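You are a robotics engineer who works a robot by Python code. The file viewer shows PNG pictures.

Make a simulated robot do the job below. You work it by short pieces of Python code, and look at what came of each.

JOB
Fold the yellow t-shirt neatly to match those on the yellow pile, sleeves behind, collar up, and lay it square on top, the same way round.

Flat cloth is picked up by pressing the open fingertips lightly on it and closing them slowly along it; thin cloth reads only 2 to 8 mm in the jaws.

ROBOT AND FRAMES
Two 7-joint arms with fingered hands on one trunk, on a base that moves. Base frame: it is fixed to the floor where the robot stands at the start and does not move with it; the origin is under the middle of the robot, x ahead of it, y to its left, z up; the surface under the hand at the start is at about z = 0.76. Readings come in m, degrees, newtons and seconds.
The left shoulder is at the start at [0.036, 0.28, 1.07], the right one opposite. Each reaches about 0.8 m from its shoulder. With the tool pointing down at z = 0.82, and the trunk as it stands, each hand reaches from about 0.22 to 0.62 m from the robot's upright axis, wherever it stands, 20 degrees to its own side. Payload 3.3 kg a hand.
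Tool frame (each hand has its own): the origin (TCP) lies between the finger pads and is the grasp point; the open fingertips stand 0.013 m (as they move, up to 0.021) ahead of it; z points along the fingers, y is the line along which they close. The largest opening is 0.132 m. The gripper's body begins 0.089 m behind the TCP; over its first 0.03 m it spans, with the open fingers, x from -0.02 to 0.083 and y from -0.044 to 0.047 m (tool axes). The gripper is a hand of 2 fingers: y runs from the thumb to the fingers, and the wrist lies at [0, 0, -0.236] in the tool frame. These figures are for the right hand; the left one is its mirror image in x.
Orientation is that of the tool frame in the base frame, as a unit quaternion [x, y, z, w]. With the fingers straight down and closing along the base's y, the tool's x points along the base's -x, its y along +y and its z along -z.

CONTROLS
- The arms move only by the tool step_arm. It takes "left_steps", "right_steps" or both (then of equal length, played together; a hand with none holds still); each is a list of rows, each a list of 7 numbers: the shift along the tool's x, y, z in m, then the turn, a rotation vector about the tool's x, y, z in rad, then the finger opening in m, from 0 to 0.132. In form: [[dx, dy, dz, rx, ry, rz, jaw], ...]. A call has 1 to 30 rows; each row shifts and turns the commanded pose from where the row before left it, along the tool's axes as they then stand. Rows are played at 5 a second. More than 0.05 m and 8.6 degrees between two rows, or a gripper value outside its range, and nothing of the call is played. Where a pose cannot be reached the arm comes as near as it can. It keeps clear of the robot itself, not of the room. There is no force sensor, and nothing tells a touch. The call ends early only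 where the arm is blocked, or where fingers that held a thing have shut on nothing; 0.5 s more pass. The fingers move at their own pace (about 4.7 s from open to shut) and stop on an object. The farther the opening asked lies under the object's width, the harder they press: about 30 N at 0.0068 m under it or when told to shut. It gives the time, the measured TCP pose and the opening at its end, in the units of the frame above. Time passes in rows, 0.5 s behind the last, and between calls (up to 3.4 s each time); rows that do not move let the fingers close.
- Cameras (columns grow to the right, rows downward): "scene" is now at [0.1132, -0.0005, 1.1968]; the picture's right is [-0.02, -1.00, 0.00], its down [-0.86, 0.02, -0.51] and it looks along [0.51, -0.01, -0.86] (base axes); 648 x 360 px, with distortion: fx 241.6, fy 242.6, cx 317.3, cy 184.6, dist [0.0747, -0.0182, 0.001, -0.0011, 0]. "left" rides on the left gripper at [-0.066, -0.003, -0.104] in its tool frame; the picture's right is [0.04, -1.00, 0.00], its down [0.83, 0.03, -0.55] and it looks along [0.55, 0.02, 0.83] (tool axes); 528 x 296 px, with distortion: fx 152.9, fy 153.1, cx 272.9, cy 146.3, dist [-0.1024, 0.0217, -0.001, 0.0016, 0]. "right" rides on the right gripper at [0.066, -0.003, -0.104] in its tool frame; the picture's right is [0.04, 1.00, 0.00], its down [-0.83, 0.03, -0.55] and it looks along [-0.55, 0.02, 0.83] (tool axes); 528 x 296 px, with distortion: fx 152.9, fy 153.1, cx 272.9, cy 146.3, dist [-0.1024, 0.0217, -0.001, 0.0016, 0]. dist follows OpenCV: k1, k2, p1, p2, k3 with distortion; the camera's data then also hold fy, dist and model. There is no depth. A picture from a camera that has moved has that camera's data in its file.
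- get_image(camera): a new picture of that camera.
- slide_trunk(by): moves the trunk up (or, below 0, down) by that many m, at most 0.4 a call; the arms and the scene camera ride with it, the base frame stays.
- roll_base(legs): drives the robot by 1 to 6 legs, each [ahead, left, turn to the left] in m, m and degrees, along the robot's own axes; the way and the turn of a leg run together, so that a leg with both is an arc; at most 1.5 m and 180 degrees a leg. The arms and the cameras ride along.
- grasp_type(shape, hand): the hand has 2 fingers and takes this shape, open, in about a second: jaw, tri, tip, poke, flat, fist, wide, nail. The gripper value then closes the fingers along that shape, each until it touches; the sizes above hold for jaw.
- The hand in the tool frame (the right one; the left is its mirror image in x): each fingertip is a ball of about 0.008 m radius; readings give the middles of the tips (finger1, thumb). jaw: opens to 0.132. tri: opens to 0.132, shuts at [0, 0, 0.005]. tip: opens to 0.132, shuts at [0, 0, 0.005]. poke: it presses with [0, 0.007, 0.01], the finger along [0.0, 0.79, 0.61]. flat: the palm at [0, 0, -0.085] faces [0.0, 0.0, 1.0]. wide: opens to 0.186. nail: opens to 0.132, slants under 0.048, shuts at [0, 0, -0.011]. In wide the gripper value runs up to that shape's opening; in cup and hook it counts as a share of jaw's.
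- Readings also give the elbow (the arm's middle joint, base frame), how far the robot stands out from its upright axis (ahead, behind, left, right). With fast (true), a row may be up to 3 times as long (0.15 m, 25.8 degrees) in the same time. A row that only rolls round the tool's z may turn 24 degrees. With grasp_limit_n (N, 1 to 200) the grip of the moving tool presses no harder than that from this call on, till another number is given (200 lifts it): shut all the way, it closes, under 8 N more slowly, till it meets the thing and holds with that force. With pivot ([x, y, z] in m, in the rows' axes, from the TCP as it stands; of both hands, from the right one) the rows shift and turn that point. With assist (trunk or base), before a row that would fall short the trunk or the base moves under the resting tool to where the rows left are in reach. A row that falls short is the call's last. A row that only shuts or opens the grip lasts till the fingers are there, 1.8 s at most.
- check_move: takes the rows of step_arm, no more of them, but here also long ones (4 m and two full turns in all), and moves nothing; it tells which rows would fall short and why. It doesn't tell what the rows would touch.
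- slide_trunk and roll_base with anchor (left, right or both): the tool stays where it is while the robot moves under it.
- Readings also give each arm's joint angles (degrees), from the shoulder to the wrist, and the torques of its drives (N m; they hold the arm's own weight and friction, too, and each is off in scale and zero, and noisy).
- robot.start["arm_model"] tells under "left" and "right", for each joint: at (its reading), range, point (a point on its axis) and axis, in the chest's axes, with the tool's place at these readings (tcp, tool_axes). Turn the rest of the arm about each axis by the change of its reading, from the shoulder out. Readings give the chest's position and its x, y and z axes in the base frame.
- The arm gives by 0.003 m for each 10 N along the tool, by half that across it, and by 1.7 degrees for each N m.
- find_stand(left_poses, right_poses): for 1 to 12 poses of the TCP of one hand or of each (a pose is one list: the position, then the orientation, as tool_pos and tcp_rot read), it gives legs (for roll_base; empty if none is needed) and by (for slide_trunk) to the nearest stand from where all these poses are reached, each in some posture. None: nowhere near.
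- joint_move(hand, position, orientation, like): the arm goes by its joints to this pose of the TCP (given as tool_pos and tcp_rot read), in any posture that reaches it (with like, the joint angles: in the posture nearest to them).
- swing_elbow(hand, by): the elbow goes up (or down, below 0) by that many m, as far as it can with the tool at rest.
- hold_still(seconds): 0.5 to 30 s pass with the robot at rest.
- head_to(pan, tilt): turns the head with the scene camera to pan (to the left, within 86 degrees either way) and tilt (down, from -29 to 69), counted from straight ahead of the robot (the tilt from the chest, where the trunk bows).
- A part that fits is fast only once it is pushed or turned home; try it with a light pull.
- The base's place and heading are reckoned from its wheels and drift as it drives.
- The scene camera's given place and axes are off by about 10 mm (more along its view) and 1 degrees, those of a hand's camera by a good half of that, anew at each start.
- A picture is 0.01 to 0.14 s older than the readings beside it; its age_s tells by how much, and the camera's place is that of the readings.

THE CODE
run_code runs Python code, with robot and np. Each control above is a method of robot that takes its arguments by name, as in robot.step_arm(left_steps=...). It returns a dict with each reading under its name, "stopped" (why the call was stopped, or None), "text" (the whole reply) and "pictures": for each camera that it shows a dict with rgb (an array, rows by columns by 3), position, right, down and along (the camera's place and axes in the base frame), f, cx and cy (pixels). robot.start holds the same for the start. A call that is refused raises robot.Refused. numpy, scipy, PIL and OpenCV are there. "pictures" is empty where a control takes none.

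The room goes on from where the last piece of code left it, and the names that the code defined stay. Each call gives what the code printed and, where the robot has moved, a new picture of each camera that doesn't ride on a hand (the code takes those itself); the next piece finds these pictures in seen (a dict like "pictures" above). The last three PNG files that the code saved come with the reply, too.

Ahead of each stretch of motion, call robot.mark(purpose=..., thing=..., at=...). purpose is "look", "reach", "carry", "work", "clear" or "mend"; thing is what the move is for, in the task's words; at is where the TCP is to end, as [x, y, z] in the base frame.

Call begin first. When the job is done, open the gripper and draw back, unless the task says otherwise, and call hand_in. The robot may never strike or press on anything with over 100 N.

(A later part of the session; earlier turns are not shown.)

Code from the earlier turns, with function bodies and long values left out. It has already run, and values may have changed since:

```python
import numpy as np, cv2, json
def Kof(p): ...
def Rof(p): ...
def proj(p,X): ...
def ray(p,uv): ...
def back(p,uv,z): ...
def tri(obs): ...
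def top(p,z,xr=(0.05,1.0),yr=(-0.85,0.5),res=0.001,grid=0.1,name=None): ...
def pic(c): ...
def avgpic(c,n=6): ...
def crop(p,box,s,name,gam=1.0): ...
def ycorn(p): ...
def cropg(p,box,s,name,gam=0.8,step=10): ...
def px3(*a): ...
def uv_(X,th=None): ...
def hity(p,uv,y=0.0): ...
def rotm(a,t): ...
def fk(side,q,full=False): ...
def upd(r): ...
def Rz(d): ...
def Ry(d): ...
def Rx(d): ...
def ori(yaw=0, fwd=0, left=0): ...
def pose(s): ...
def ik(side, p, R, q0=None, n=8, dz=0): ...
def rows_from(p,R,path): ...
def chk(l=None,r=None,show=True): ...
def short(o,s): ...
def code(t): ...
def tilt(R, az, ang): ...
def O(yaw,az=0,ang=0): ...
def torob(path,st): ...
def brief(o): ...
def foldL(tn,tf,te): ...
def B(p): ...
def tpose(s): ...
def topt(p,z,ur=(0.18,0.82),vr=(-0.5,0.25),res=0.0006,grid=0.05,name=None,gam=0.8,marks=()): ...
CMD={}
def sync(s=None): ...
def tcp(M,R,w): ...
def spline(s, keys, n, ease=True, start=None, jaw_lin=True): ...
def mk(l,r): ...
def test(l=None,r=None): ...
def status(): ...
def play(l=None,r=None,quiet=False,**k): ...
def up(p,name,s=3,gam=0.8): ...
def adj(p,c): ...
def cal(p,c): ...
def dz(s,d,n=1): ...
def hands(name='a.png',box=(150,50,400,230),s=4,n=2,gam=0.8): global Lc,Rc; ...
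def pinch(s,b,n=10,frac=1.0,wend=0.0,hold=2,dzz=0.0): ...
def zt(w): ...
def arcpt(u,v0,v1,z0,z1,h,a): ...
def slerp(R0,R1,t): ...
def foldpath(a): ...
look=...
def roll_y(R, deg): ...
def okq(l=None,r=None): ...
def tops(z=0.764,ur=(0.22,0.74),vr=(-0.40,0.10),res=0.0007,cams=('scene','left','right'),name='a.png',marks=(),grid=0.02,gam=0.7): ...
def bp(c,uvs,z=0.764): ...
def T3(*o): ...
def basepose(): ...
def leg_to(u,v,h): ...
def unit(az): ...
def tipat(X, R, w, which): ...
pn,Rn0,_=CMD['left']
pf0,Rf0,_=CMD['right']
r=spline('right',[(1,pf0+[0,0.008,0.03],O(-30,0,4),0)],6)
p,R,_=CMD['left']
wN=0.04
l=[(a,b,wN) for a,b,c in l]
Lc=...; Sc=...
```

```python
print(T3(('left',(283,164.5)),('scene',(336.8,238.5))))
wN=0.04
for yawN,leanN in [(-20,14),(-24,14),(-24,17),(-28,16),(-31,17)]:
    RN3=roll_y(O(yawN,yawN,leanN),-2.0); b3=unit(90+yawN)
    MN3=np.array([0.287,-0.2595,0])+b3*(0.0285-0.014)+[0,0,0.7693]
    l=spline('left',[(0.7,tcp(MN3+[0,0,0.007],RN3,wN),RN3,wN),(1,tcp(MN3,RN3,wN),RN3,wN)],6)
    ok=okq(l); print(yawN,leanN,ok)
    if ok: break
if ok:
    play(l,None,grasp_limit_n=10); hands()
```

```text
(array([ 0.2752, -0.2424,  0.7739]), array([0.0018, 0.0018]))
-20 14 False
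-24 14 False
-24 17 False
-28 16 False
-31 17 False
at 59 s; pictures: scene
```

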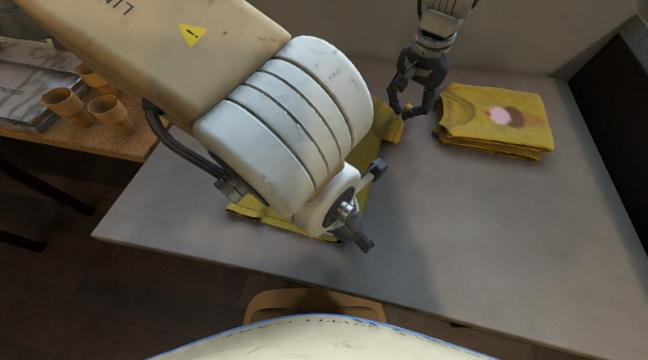

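```python
for yawN,leanN in [(-28,20),(-31,20),(-33,17),(-33,20),(-35,18),(-35,21),(-37,20),(-40,20)]:
    RN3=roll_y(O(yawN,yawN,leanN),-2.0); b3=unit(90+yawN)
    MN3=np.array([0.286,-0.2595,0])+b3*(0.0285-0.014)+[0,0,0.7693]
    l=spline('left',[(0.7,tcp(MN3+[0,0,0.007],RN3,wN),RN3,wN),(1,tcp(MN3,RN3,wN),RN3,wN)],6)
    ok=okq(l); print(yawN,leanN,ok)
    if ok: break
if ok:
    play(l,None,grasp_limit_n=10); hands()
```

```text
-28 20 False
-31 20 False
-33 17 True
t 60.6 chest [0.1298, -0.2277, 1.0695]
left tcp [ 0.2927 -0.2463  0.7757] err mm [0.2 0.3 1.4] deg [-0.1  0.   0. ] w 0.0401 tips [[0.3093, -0.2238, 0.7713], [0.2787, -0.27, 0.7718]]
   tipsT [[-0.0003, 0.0278, 0.0056], [0.0001, -0.0276, 0.0032]] q [99.7, -16.7, -92.8, 112.3, -83.5, -14.1, -98.3] tq [7.91, 0.31, 3.32, -0.87, -0.17, -0.18, 0.07]
right tcp [ 0.5877 -0.325   0.8039] err mm [-0.9 -0.3  0.4] deg [ 0.3  0.1 -0.1] w 0.0115 tips [[0.591, -0.3189, 0.8027], [0.5831, -0.3337, 0.8002]]
   tipsT [[0.0003, 0.0069, 0.0015], [-0.0002, -0.0099, 0.0033]] q [111.0, 7.0, -121.2, 57.8, -71.6, 25.6, 96.1] tq [16.24, 0.32, 3.54, -2.59, 0.02, -0.14, -0.11]
at 61 s; pictures: scene, a.png
```

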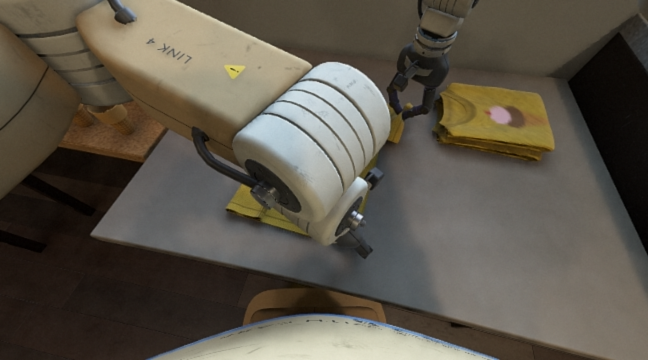

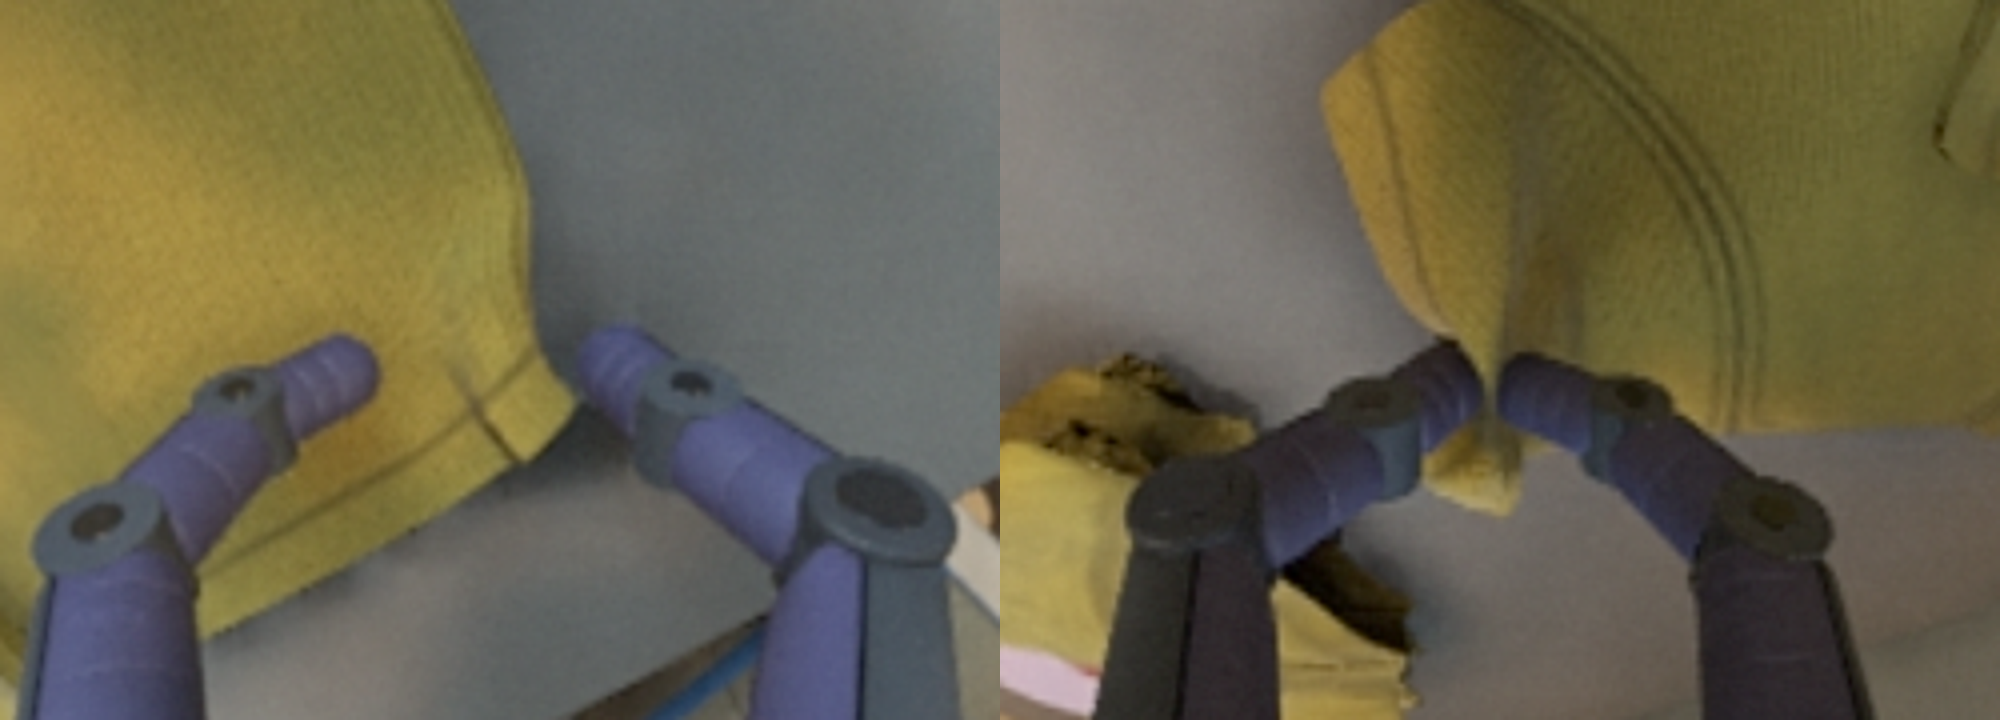

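```python
l=pinch('left',b3[:2],5,frac=0.9,wend=0.02,hold=0); l=[(p,roll_y(R,-2.0),j) for p,R,j in l]
robot.mark(purpose='mend',thing='pinch right hem corner of the yellow t-shirt',at=B(l[-1][0]+b3*0.006).tolist())
play(l,None,grasp_limit_n=10); Lc=avgpic('left',6); cropg(Lc,(215,80,325,210),9,'a.png',0.7)
```

```text
t 62.1 chest [0.1298, -0.228, 1.0716]
left tcp [ 0.2964 -0.2399  0.7745] err mm [-1.  -0.8  0.2] deg [-1.6  1.1 -0.6] w 0.018 tips [[0.3036, -0.2298, 0.7724], [0.2886, -0.2531, 0.7714]]
   tipsT [[0.0001, 0.0123, 0.0026], [0.0003, -0.0154, 0.0026]] q [105.3, -16.0, -98.1, 113.6, -75.4, -12.0, -97.8] tq [8.67, 1.4, 3.82, -0.76, -0.4, 0.07, 0.04]
right tcp [ 0.5879 -0.3252  0.8035] err mm [-0.7 -0.5 -0. ] deg [ 0.3  0.1 -0.1] w 0.0115 tips [[0.5912, -0.3191, 0.8023], [0.5833, -0.3339, 0.7998]]
   tipsT [[0.0003, 0.0069, 0.0015], [-0.0002, -0.0099, 0.0033]] q [110.7, 6.9, -121.3, 57.6, -71.4, 25.5, 96.1] tq [16.27, 0.18, 3.36, -2.54, -0.04, -0.19, -0.08]
at 62 s; pictures: scene, a.png
```

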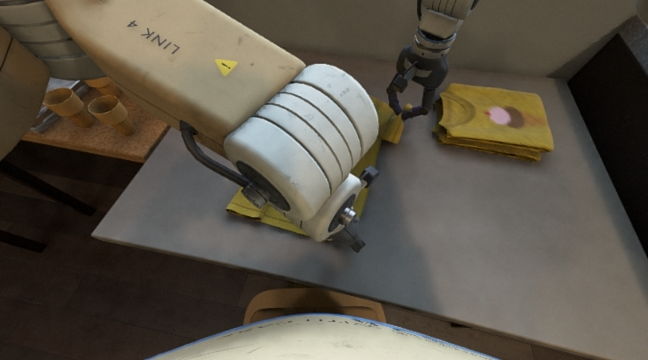

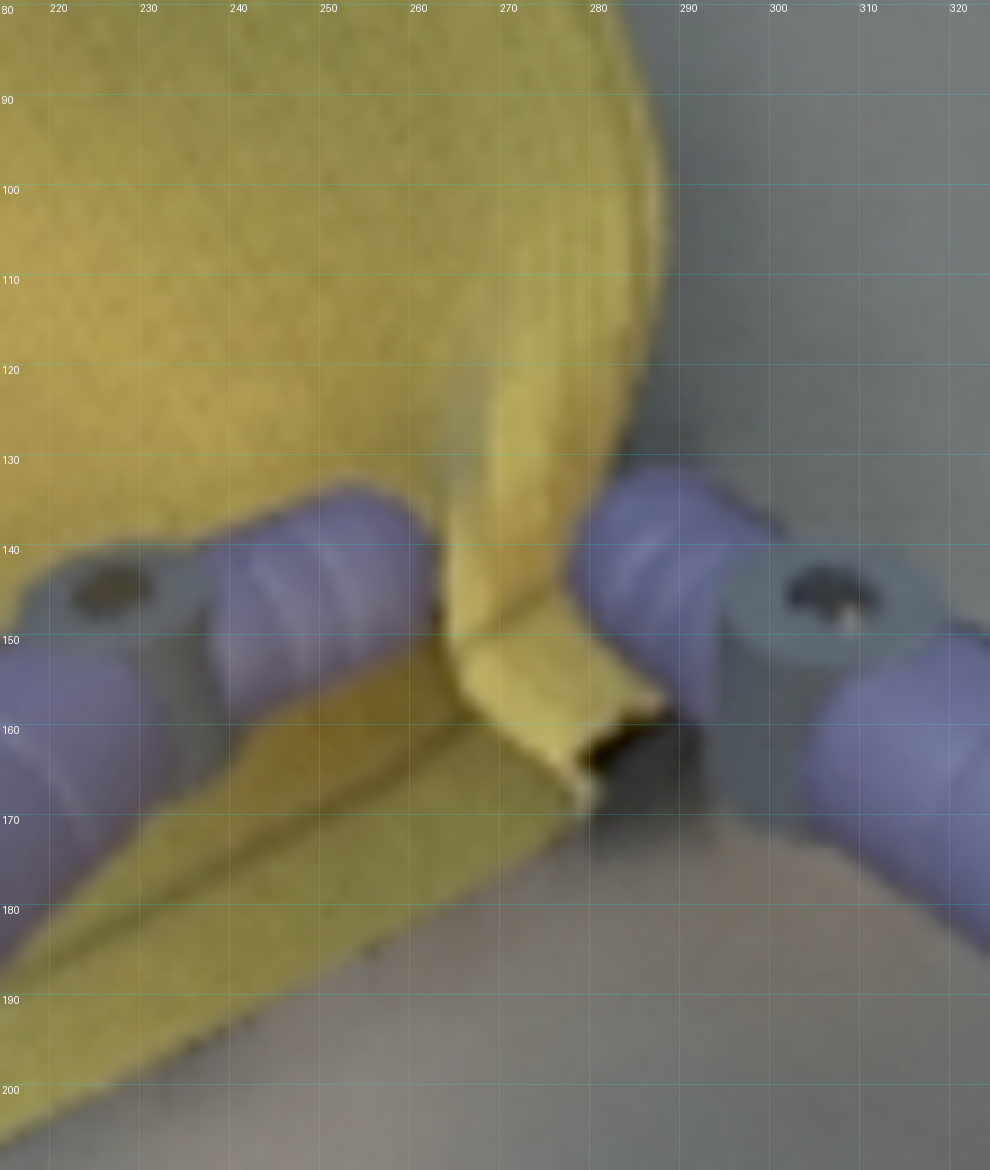

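```python
l=pinch('left',b3[:2],5,frac=0.5,wend=0.0,hold=2,dzz=-0.0005)
play(l,None,grasp_limit_n=10); Lc=avgpic('left',6); cropg(Lc,(215,80,325,210),9,'a.png',0.7)
```

```text
t 63.9 chest [0.1298, -0.2279, 1.0713]
left tcp [ 0.2991 -0.2365  0.7745] err mm [-0.5 -0.8  0.7] deg [-1.6  1.1 -0.6] w 0.0077 tips [[0.3038, -0.231, 0.772], [0.2948, -0.2448, 0.771]]
   tipsT [[-0.0001, 0.0071, 0.0029], [0.0002, -0.0094, 0.0033]] q [108.1, -15.6, -100.4, 114.1, -71.5, -10.8, -97.7] tq [8.51, 1.28, 3.7, -0.82, -0.32, 0.03, 0.11]
right tcp [ 0.5879 -0.325   0.8035] err mm [-0.7 -0.3 -0. ] deg [ 0.3  0.1 -0.1] w 0.0115 tips [[0.5912, -0.3189, 0.8023], [0.5833, -0.3337, 0.7998]]
   tipsT [[0.0003, 0.0069, 0.0015], [-0.0002, -0.0099, 0.0033]] q [110.7, 6.9, -121.3, 57.6, -71.4, 25.5, 96.1] tq [16.71, 0.88, 3.68, -2.25, -0.04, -0.21, -0.08]
at 64 s; pictures: scene, a.png
```

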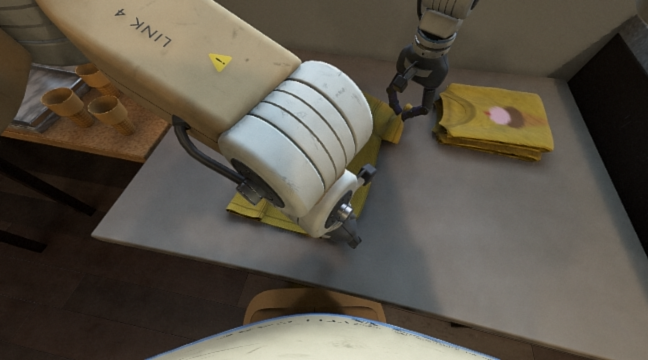

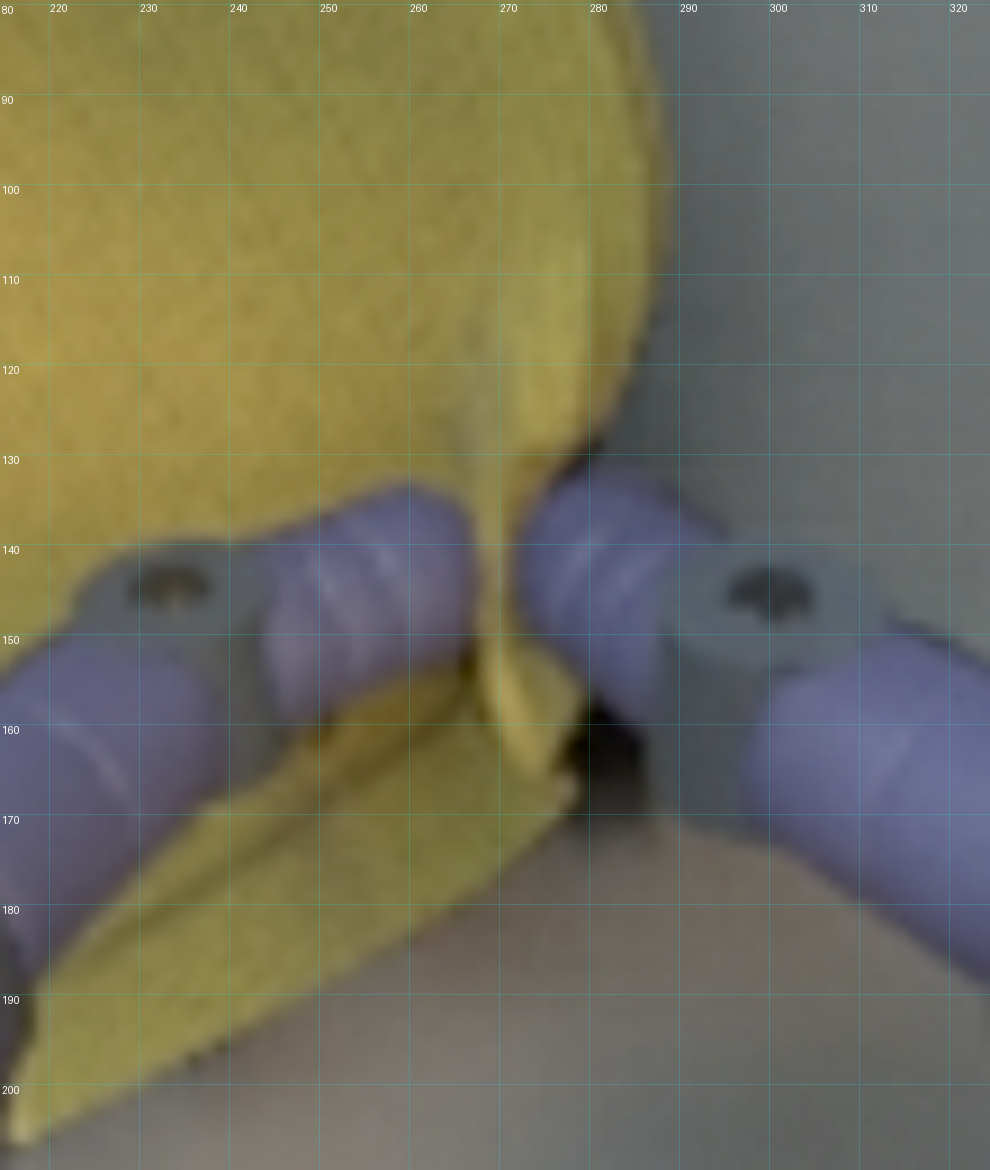

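```python
HO=np.array([0.281,-0.1077,0]); HA=-4.3
def SF(a,b,z): return HO+Rz(HA)@np.array([a,b,0])+[0,0,z]
def toSF(p): return Rz(-HA)@(np.array(p)-HO)
p,R=tpose('left'); 
pn,Rn0,_=CMD['left']; pf0,Rf0,_=CMD['right']
RNe=O(10,0,0); RFe=O(20,26,38)
lk=[(0.3,SF(0.025,-0.125,0.793),slerp(Rn0,RNe,0.1),0),(0.65,SF(0.021,-0.102,0.806),slerp(Rn0,RNe,0.4),0),(1,SF(0.018,-0.072,0.801),slerp(Rn0,RNe,0.72),0)]
rk=[(0.3,SF(0.323,-0.16,0.843),slerp(Rf0,RFe,0.2),0),(0.65,SF(0.324,-0.10,0.862),slerp(Rf0,RFe,0.48),0),(1,SF(0.324,-0.042,0.846),slerp(Rf0,RFe,0.75),0)]
l=spline('left',lk,18); r=spline('right',rk,18)
if test(l+[(SF(0.017,-0.05,0.78),RNe,0)],r+[(SF(0.324,0.005,0.784),RFe,0)]):
    robot.mark(purpose='work',thing='fold the right side of the yellow t-shirt in',at=B(SF(0.324,0.005,0.784)).tolist())
    play(l,r); look((150,30,560,300)); tops(vr=(-0.34,0.04),res=0.0006,name='c.png')
```

```text
left_steps 19 max step 0.0304 12.8
right_steps 19 max step 0.0778 14.9
['every row is in reach']
t 68.7 chest [0.1296, -0.2271, 1.0704]
left tcp [ 0.2946 -0.1803  0.7991] err mm [ 1.1  0.6 -1.9] deg [-1.7  0.9 -0.5] w 0.0048 tips [[0.2943, -0.1736, 0.7951], [0.2946, -0.1907, 0.7955]]
   tipsT [[0.0009, 0.0068, 0.0037], [-0.0001, -0.0103, 0.004]] q [114.5, -7.0, -100.5, 112.5, -69.5, 9.0, -76.4] tq [9.74, 1.24, 3.95, -1.51, -0.04, -0.1, 0.15]
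right tcp [ 0.6005 -0.1742  0.8459] err mm [-0.5 -0.3 -0.1] deg [ 0.3  0.  -0.1] w 0.0113 tips [[0.5999, -0.1672, 0.8452], [0.6036, -0.1833, 0.842]]
   tipsT [[0.0003, 0.0069, 0.0015], [-0.0002, -0.0099, 0.0033]] q [116.7, -5.3, -121.4, 69.5, -56.0, 3.4, 86.3] tq [15.29, 2.65, 3.64, -2.69, 0.22, -0.57, -0.11]
at 69 s; pictures: scene, a.png, b.png, c.png
```

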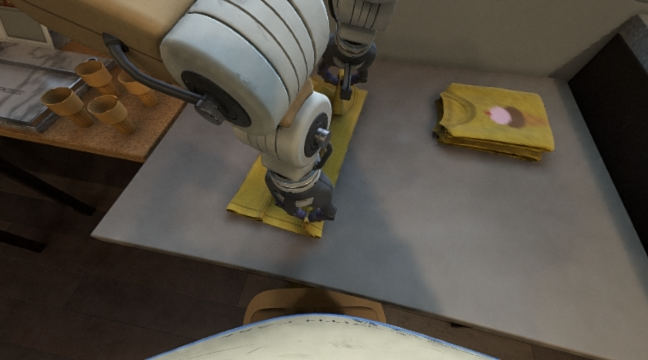

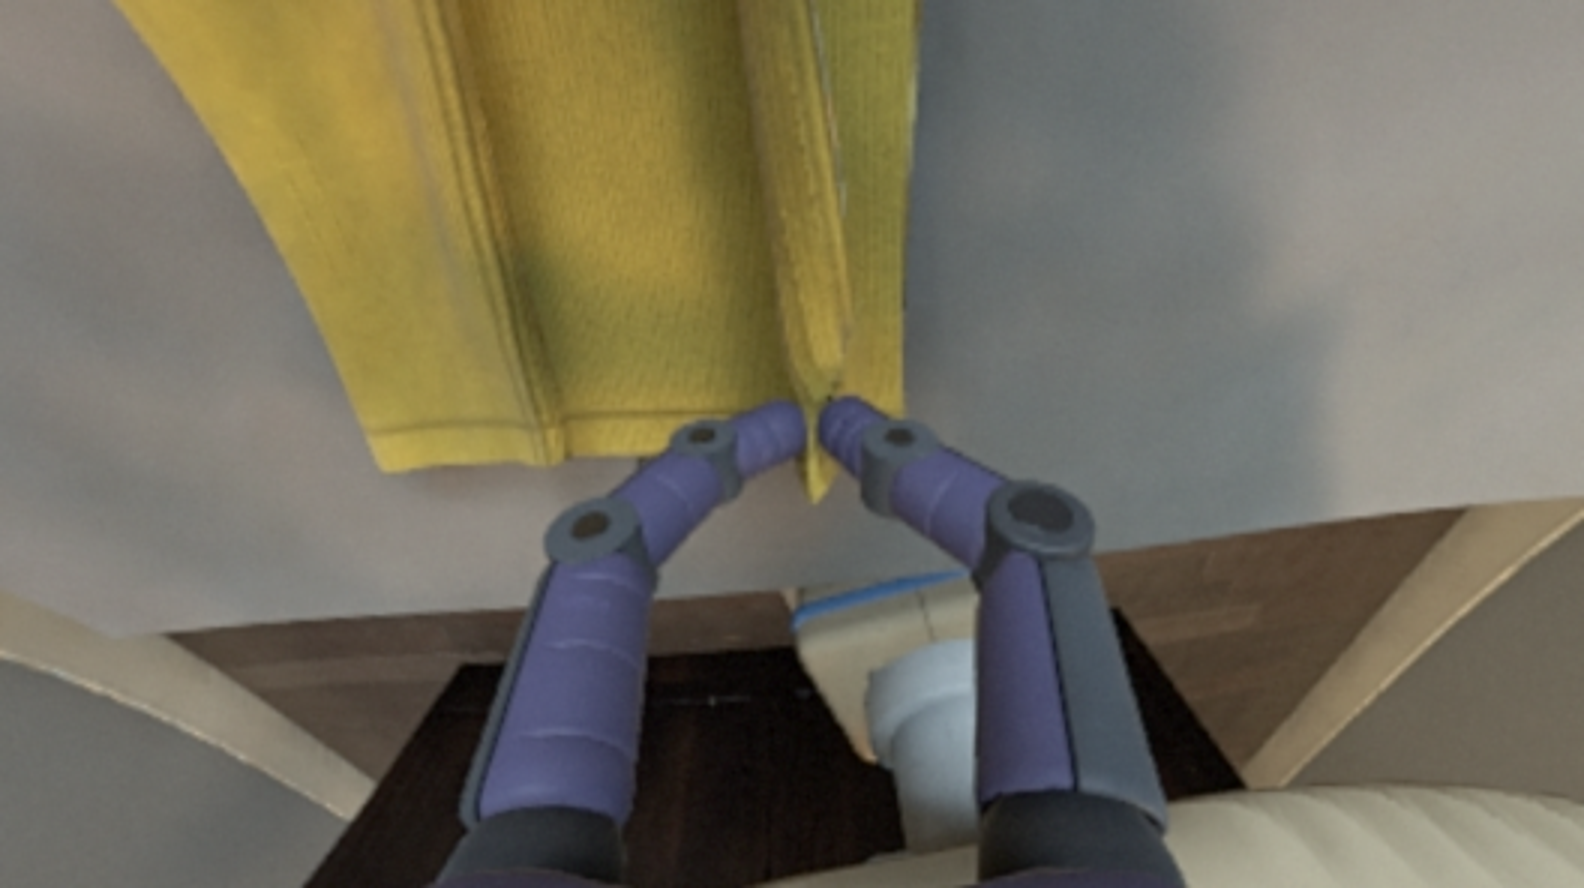

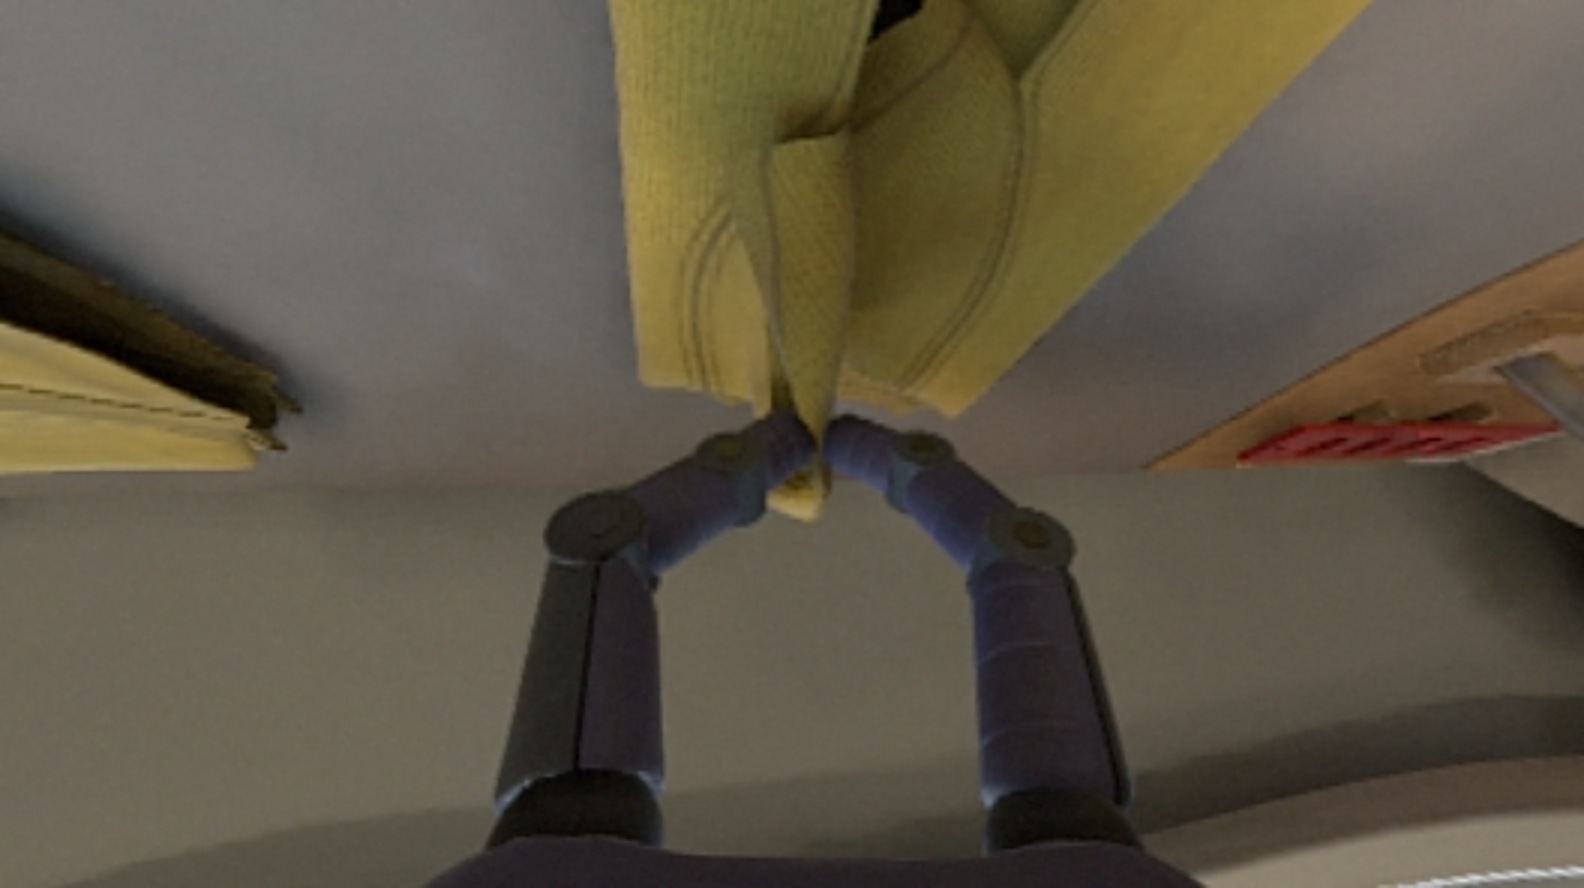

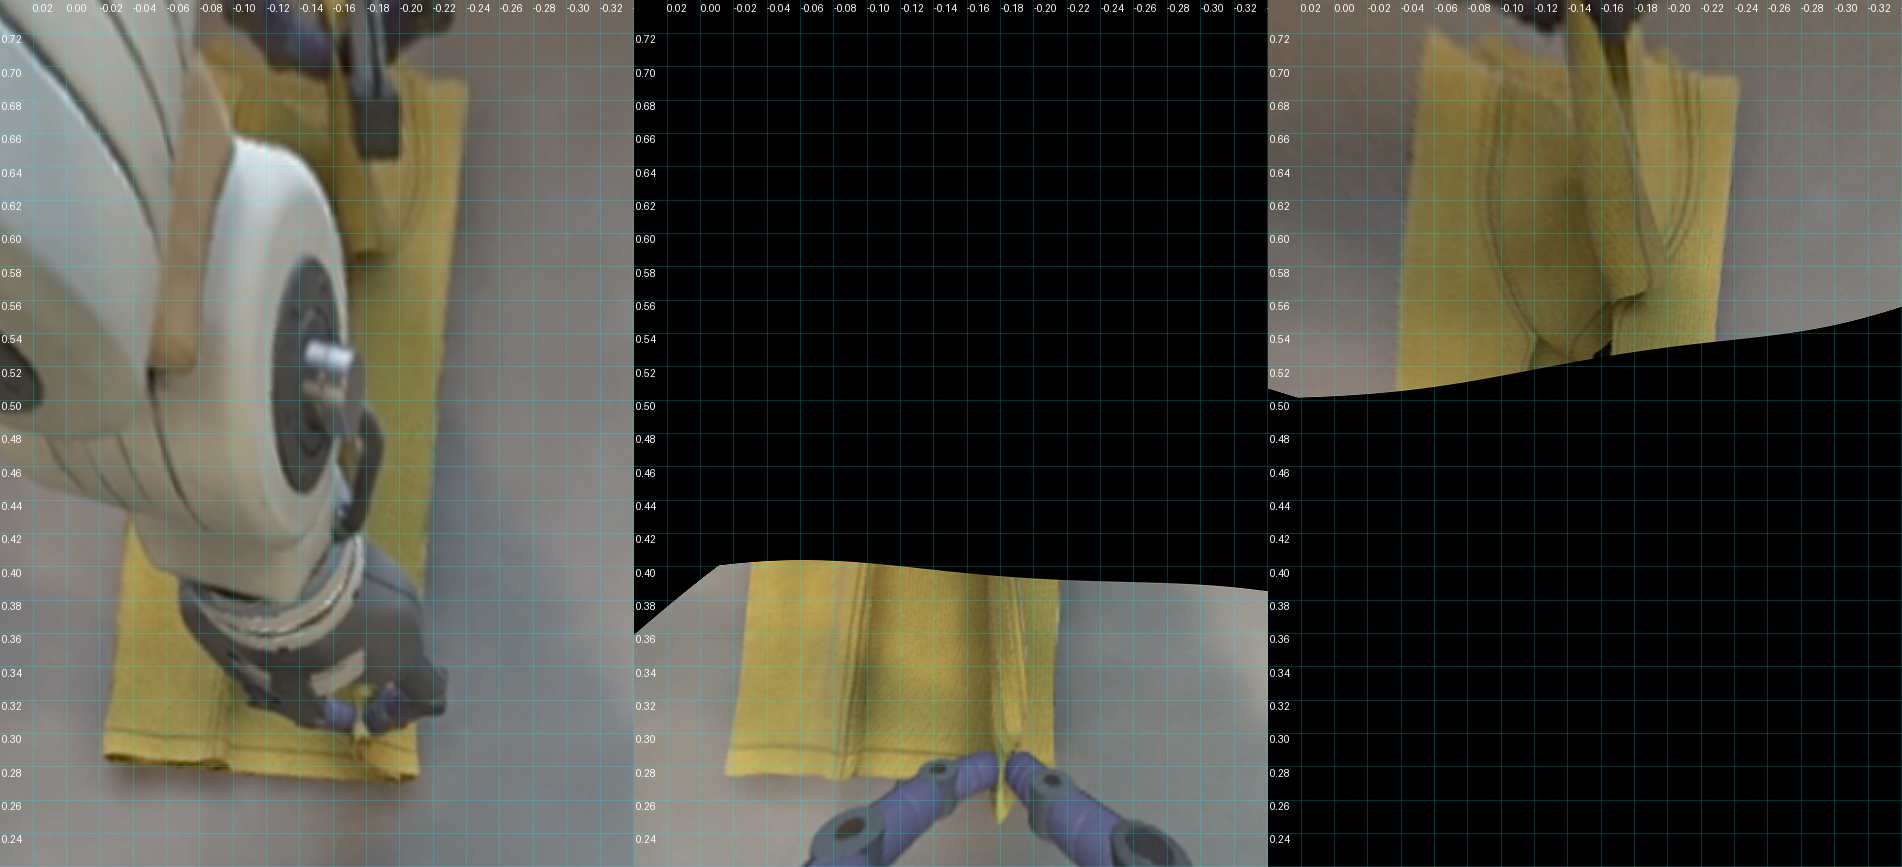

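```python
pn,Rn0,_=CMD['left']; pf0,Rf0,_=CMD['right']
lk=[(0.5,SF(0.018,-0.049,0.794),slerp(Rn0,RNe,0.6),0),(1,SF(0.017,-0.036,0.784),RNe,0)]
rk=[(0.5,SF(0.324,-0.008,0.817),slerp(Rf0,RFe,0.6),0),(1,SF(0.324,0.009,0.787),RFe,0)]
l=spline('left',lk,9); r=spline('right',rk,9)
if test(l+[l[-1]],r+[(SF(0.335,0.07,0.787),O(24,32,43),0.02)]):
    play(l,r); look((150,30,560,300)); tops(vr=(-0.34,0.04),res=0.0006,name='c.png')
```

```text
left_steps 10 max step 0.0062 2.1
right_steps 10 max step 0.062 6.8
['every row is in reach']
t 71.7 chest [0.1296, -0.2267, 1.0698]
left tcp [ 0.2967 -0.1453  0.781 ] err mm [ 1.4 -0.4 -3. ] deg [-1.8  0.8 -0.7] w 0.0048 tips [[0.2946, -0.1388, 0.7771], [0.2984, -0.1555, 0.7773]]
   tipsT [[0.0009, 0.0068, 0.0037], [-0.0001, -0.0103, 0.004]] q [111.0, -1.2, -103.4, 111.2, -69.6, 11.0, -72.7] tq [10.08, -0.06, 4.42, -1.5, -0.01, 0.07, 0.11]
right tcp [ 0.6051 -0.1224  0.7873] err mm [0.3 0.7 0.3] deg [ 0.2  0.1 -0.1] w 0.0113 tips [[0.6032, -0.1156, 0.7864], [0.6106, -0.1306, 0.7841]]
   tipsT [[0.0003, 0.0069, 0.0015], [-0.0002, -0.0099, 0.0033]] q [103.6, -8.4, -118.3, 63.7, -49.7, -13.2, 70.0] tq [15.83, 0.83, 4.38, -2.33, 0.3, -0.55, -0.08]
at 72 s; pictures: scene, a.png, b.png, c.png
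```

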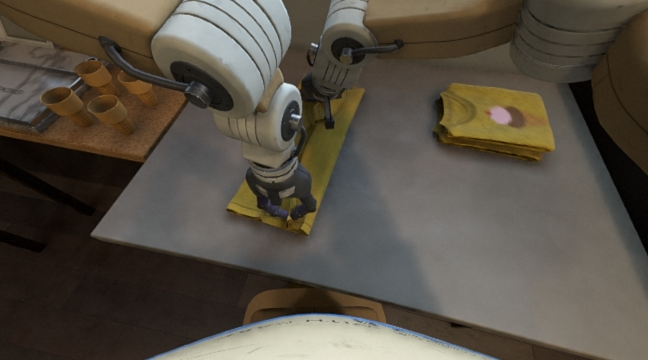

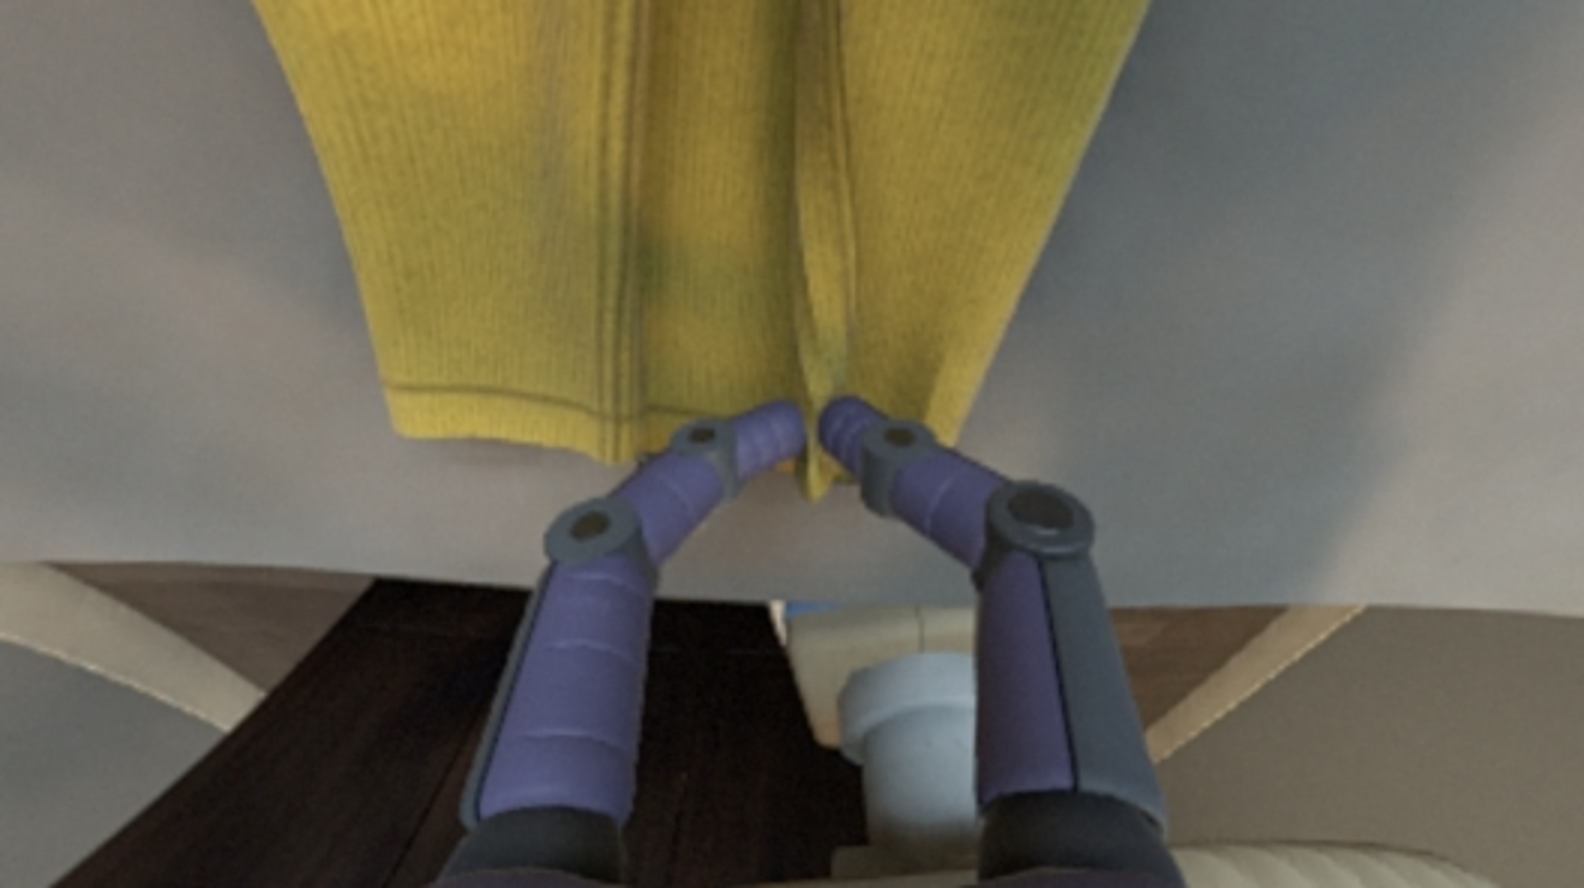

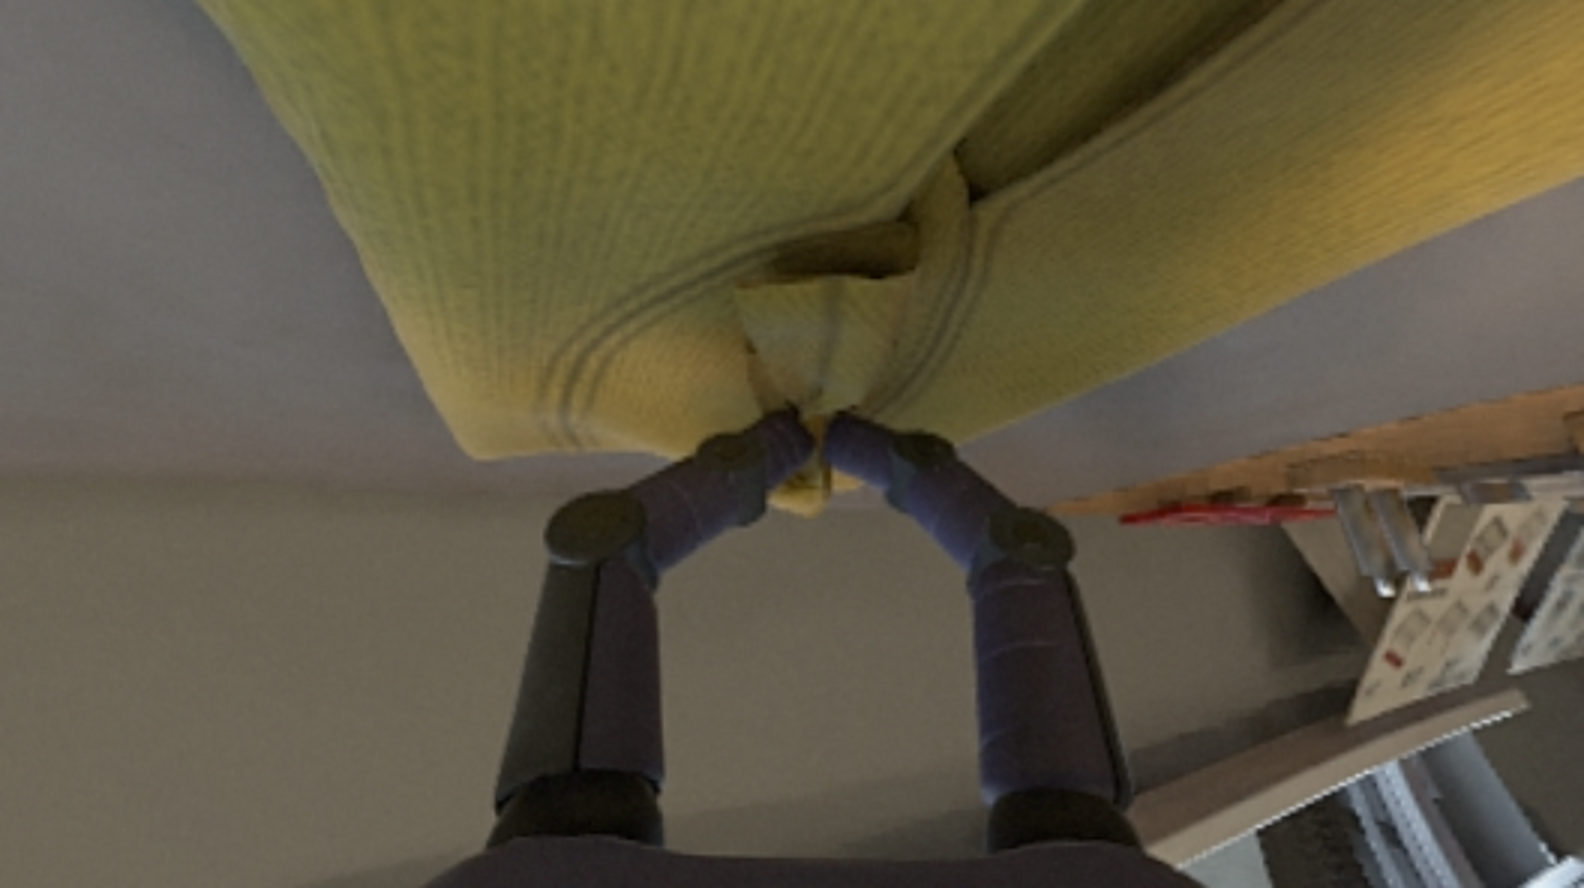

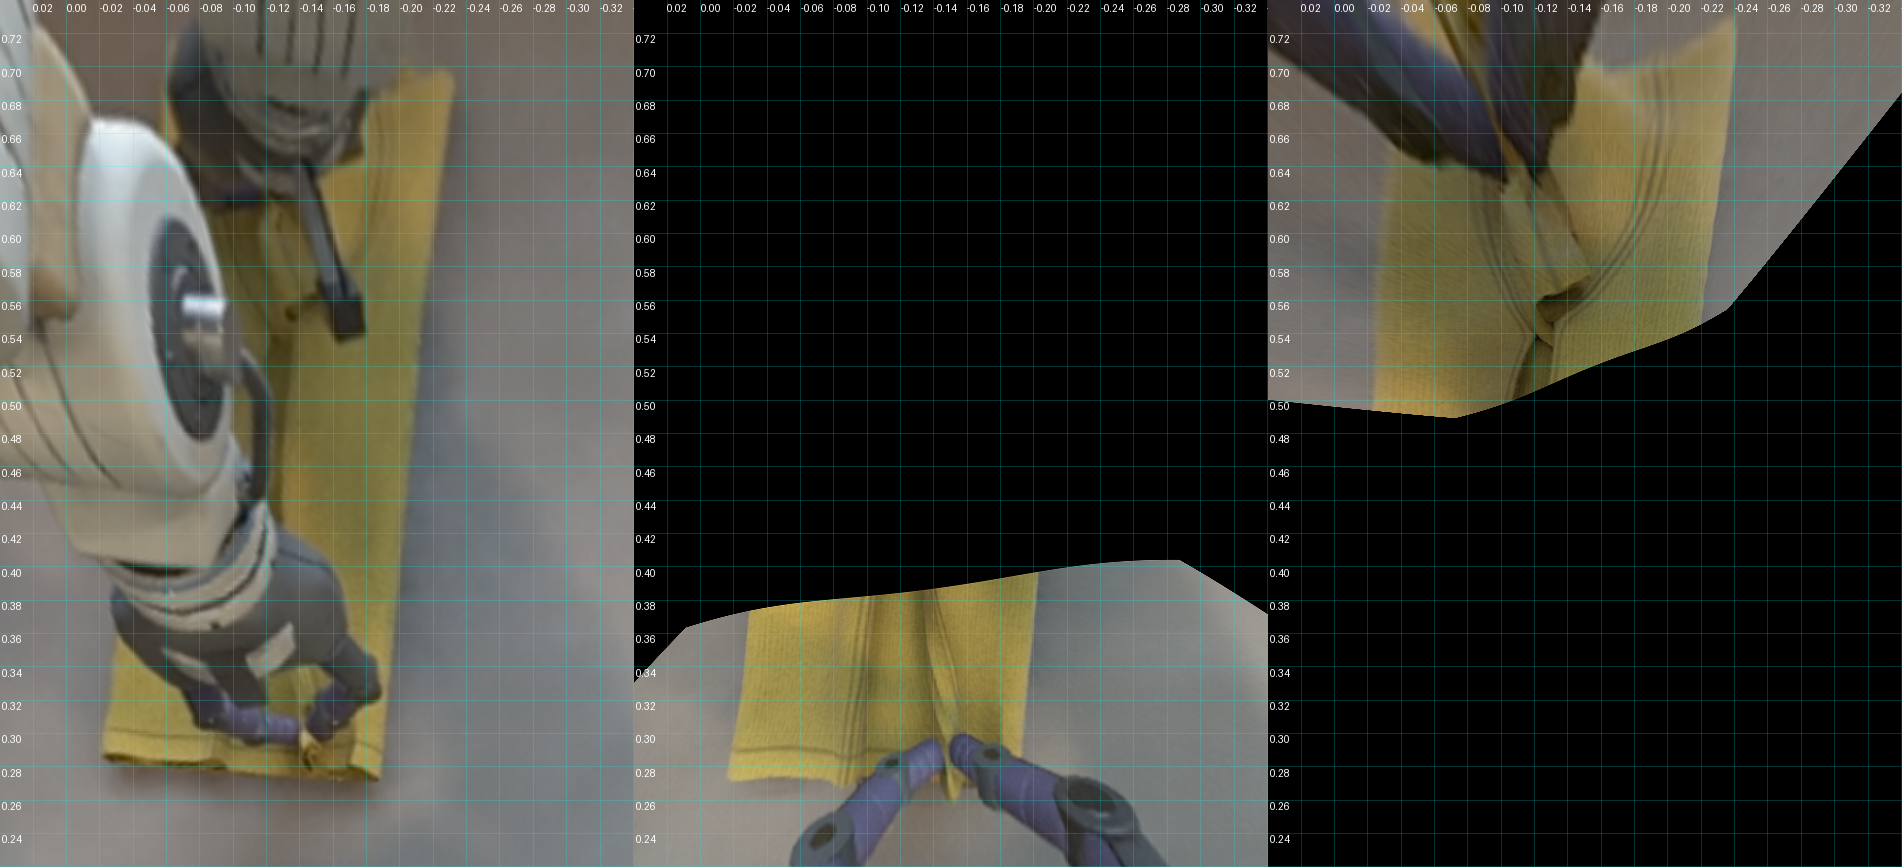

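```python
sync('left'); p,R,_=CMD['left']; CMD['left']=(p,R,0.0)
pn,Rn0,_=CMD['left']; pf0,Rf0,_=CMD['right']
w=0.021; RFs=O(21,30,40)
r=spline('right',[(0.25,tipat((0.6106,-0.131,0.7835),Rf0,w,-1),Rf0,w),(0.8,tipat((0.574,-0.078,0.783),RFs,w,-1),RFs,w),(1,tipat((0.555,-0.068,0.808),RFs,w,-1),RFs,w)],14,ease=False)
l=spline('left',[(0.25,pn+[0,0.008,0.0035],Rn0,w),(0.7,pn+[0.002,0.034,0.0035],Rn0,w),(1,pn+[0.0,0.045,0.035],Rn0,w)],14,ease=False)
l=[(p,R,w) for p,R,j in l]; r=[(p,R,w) for p,R,j in r]
if test(l,r):
    robot.mark(purpose='work',thing='brush the folded right sleeve and hem of the yellow t-shirt flat',at=B(r[-1][0]).tolist())
    play(l,r); look((150,30,560,300)); tops(vr=(-0.34,0.04),res=0.0006,name='c.png')
```

```text
left_steps 14 max step 0.0108 0.0
right_steps 14 max step 0.0143 0.4
['every row is in reach']
t 75.9 chest [0.129, -0.2264, 1.0698]
left tcp [ 0.296  -0.1004  0.8161] err mm [-0.7 -0.1  0.1] deg [-0.  -0.1  0. ] w 0.0197 tips [[0.2927, -0.0821, 0.8108], [0.299, -0.1185, 0.8113]]
   tipsT [[0.0002, 0.0187, 0.0048], [-0.0001, -0.0182, 0.0053]] q [117.3, 8.2, -103.0, 117.8, -69.1, 16.1, -75.0] tq [10.17, 0.85, 4.06, -1.98, -0.09, 0.04, 0.09]
right tcp [ 0.5452 -0.051   0.814 ] err mm [0.4 1.2 0.3] deg [-0.3 -0.   0. ] w 0.0221 tips [[0.5412, -0.0321, 0.8116], [0.5555, -0.0669, 0.8079]]
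   tipsT [[-0.0002, 0.0187, 0.0056], [0.0002, -0.0192, 0.0054]] q [82.7, -14.7, -70.5, 54.9, -66.0, -51.0, 40.9] tq [14.98, -1.69, 4.29, 1.55, 0.67, -0.34, -0.14]
at 76 s; pictures: scene, a.png, b.png, c.png
```

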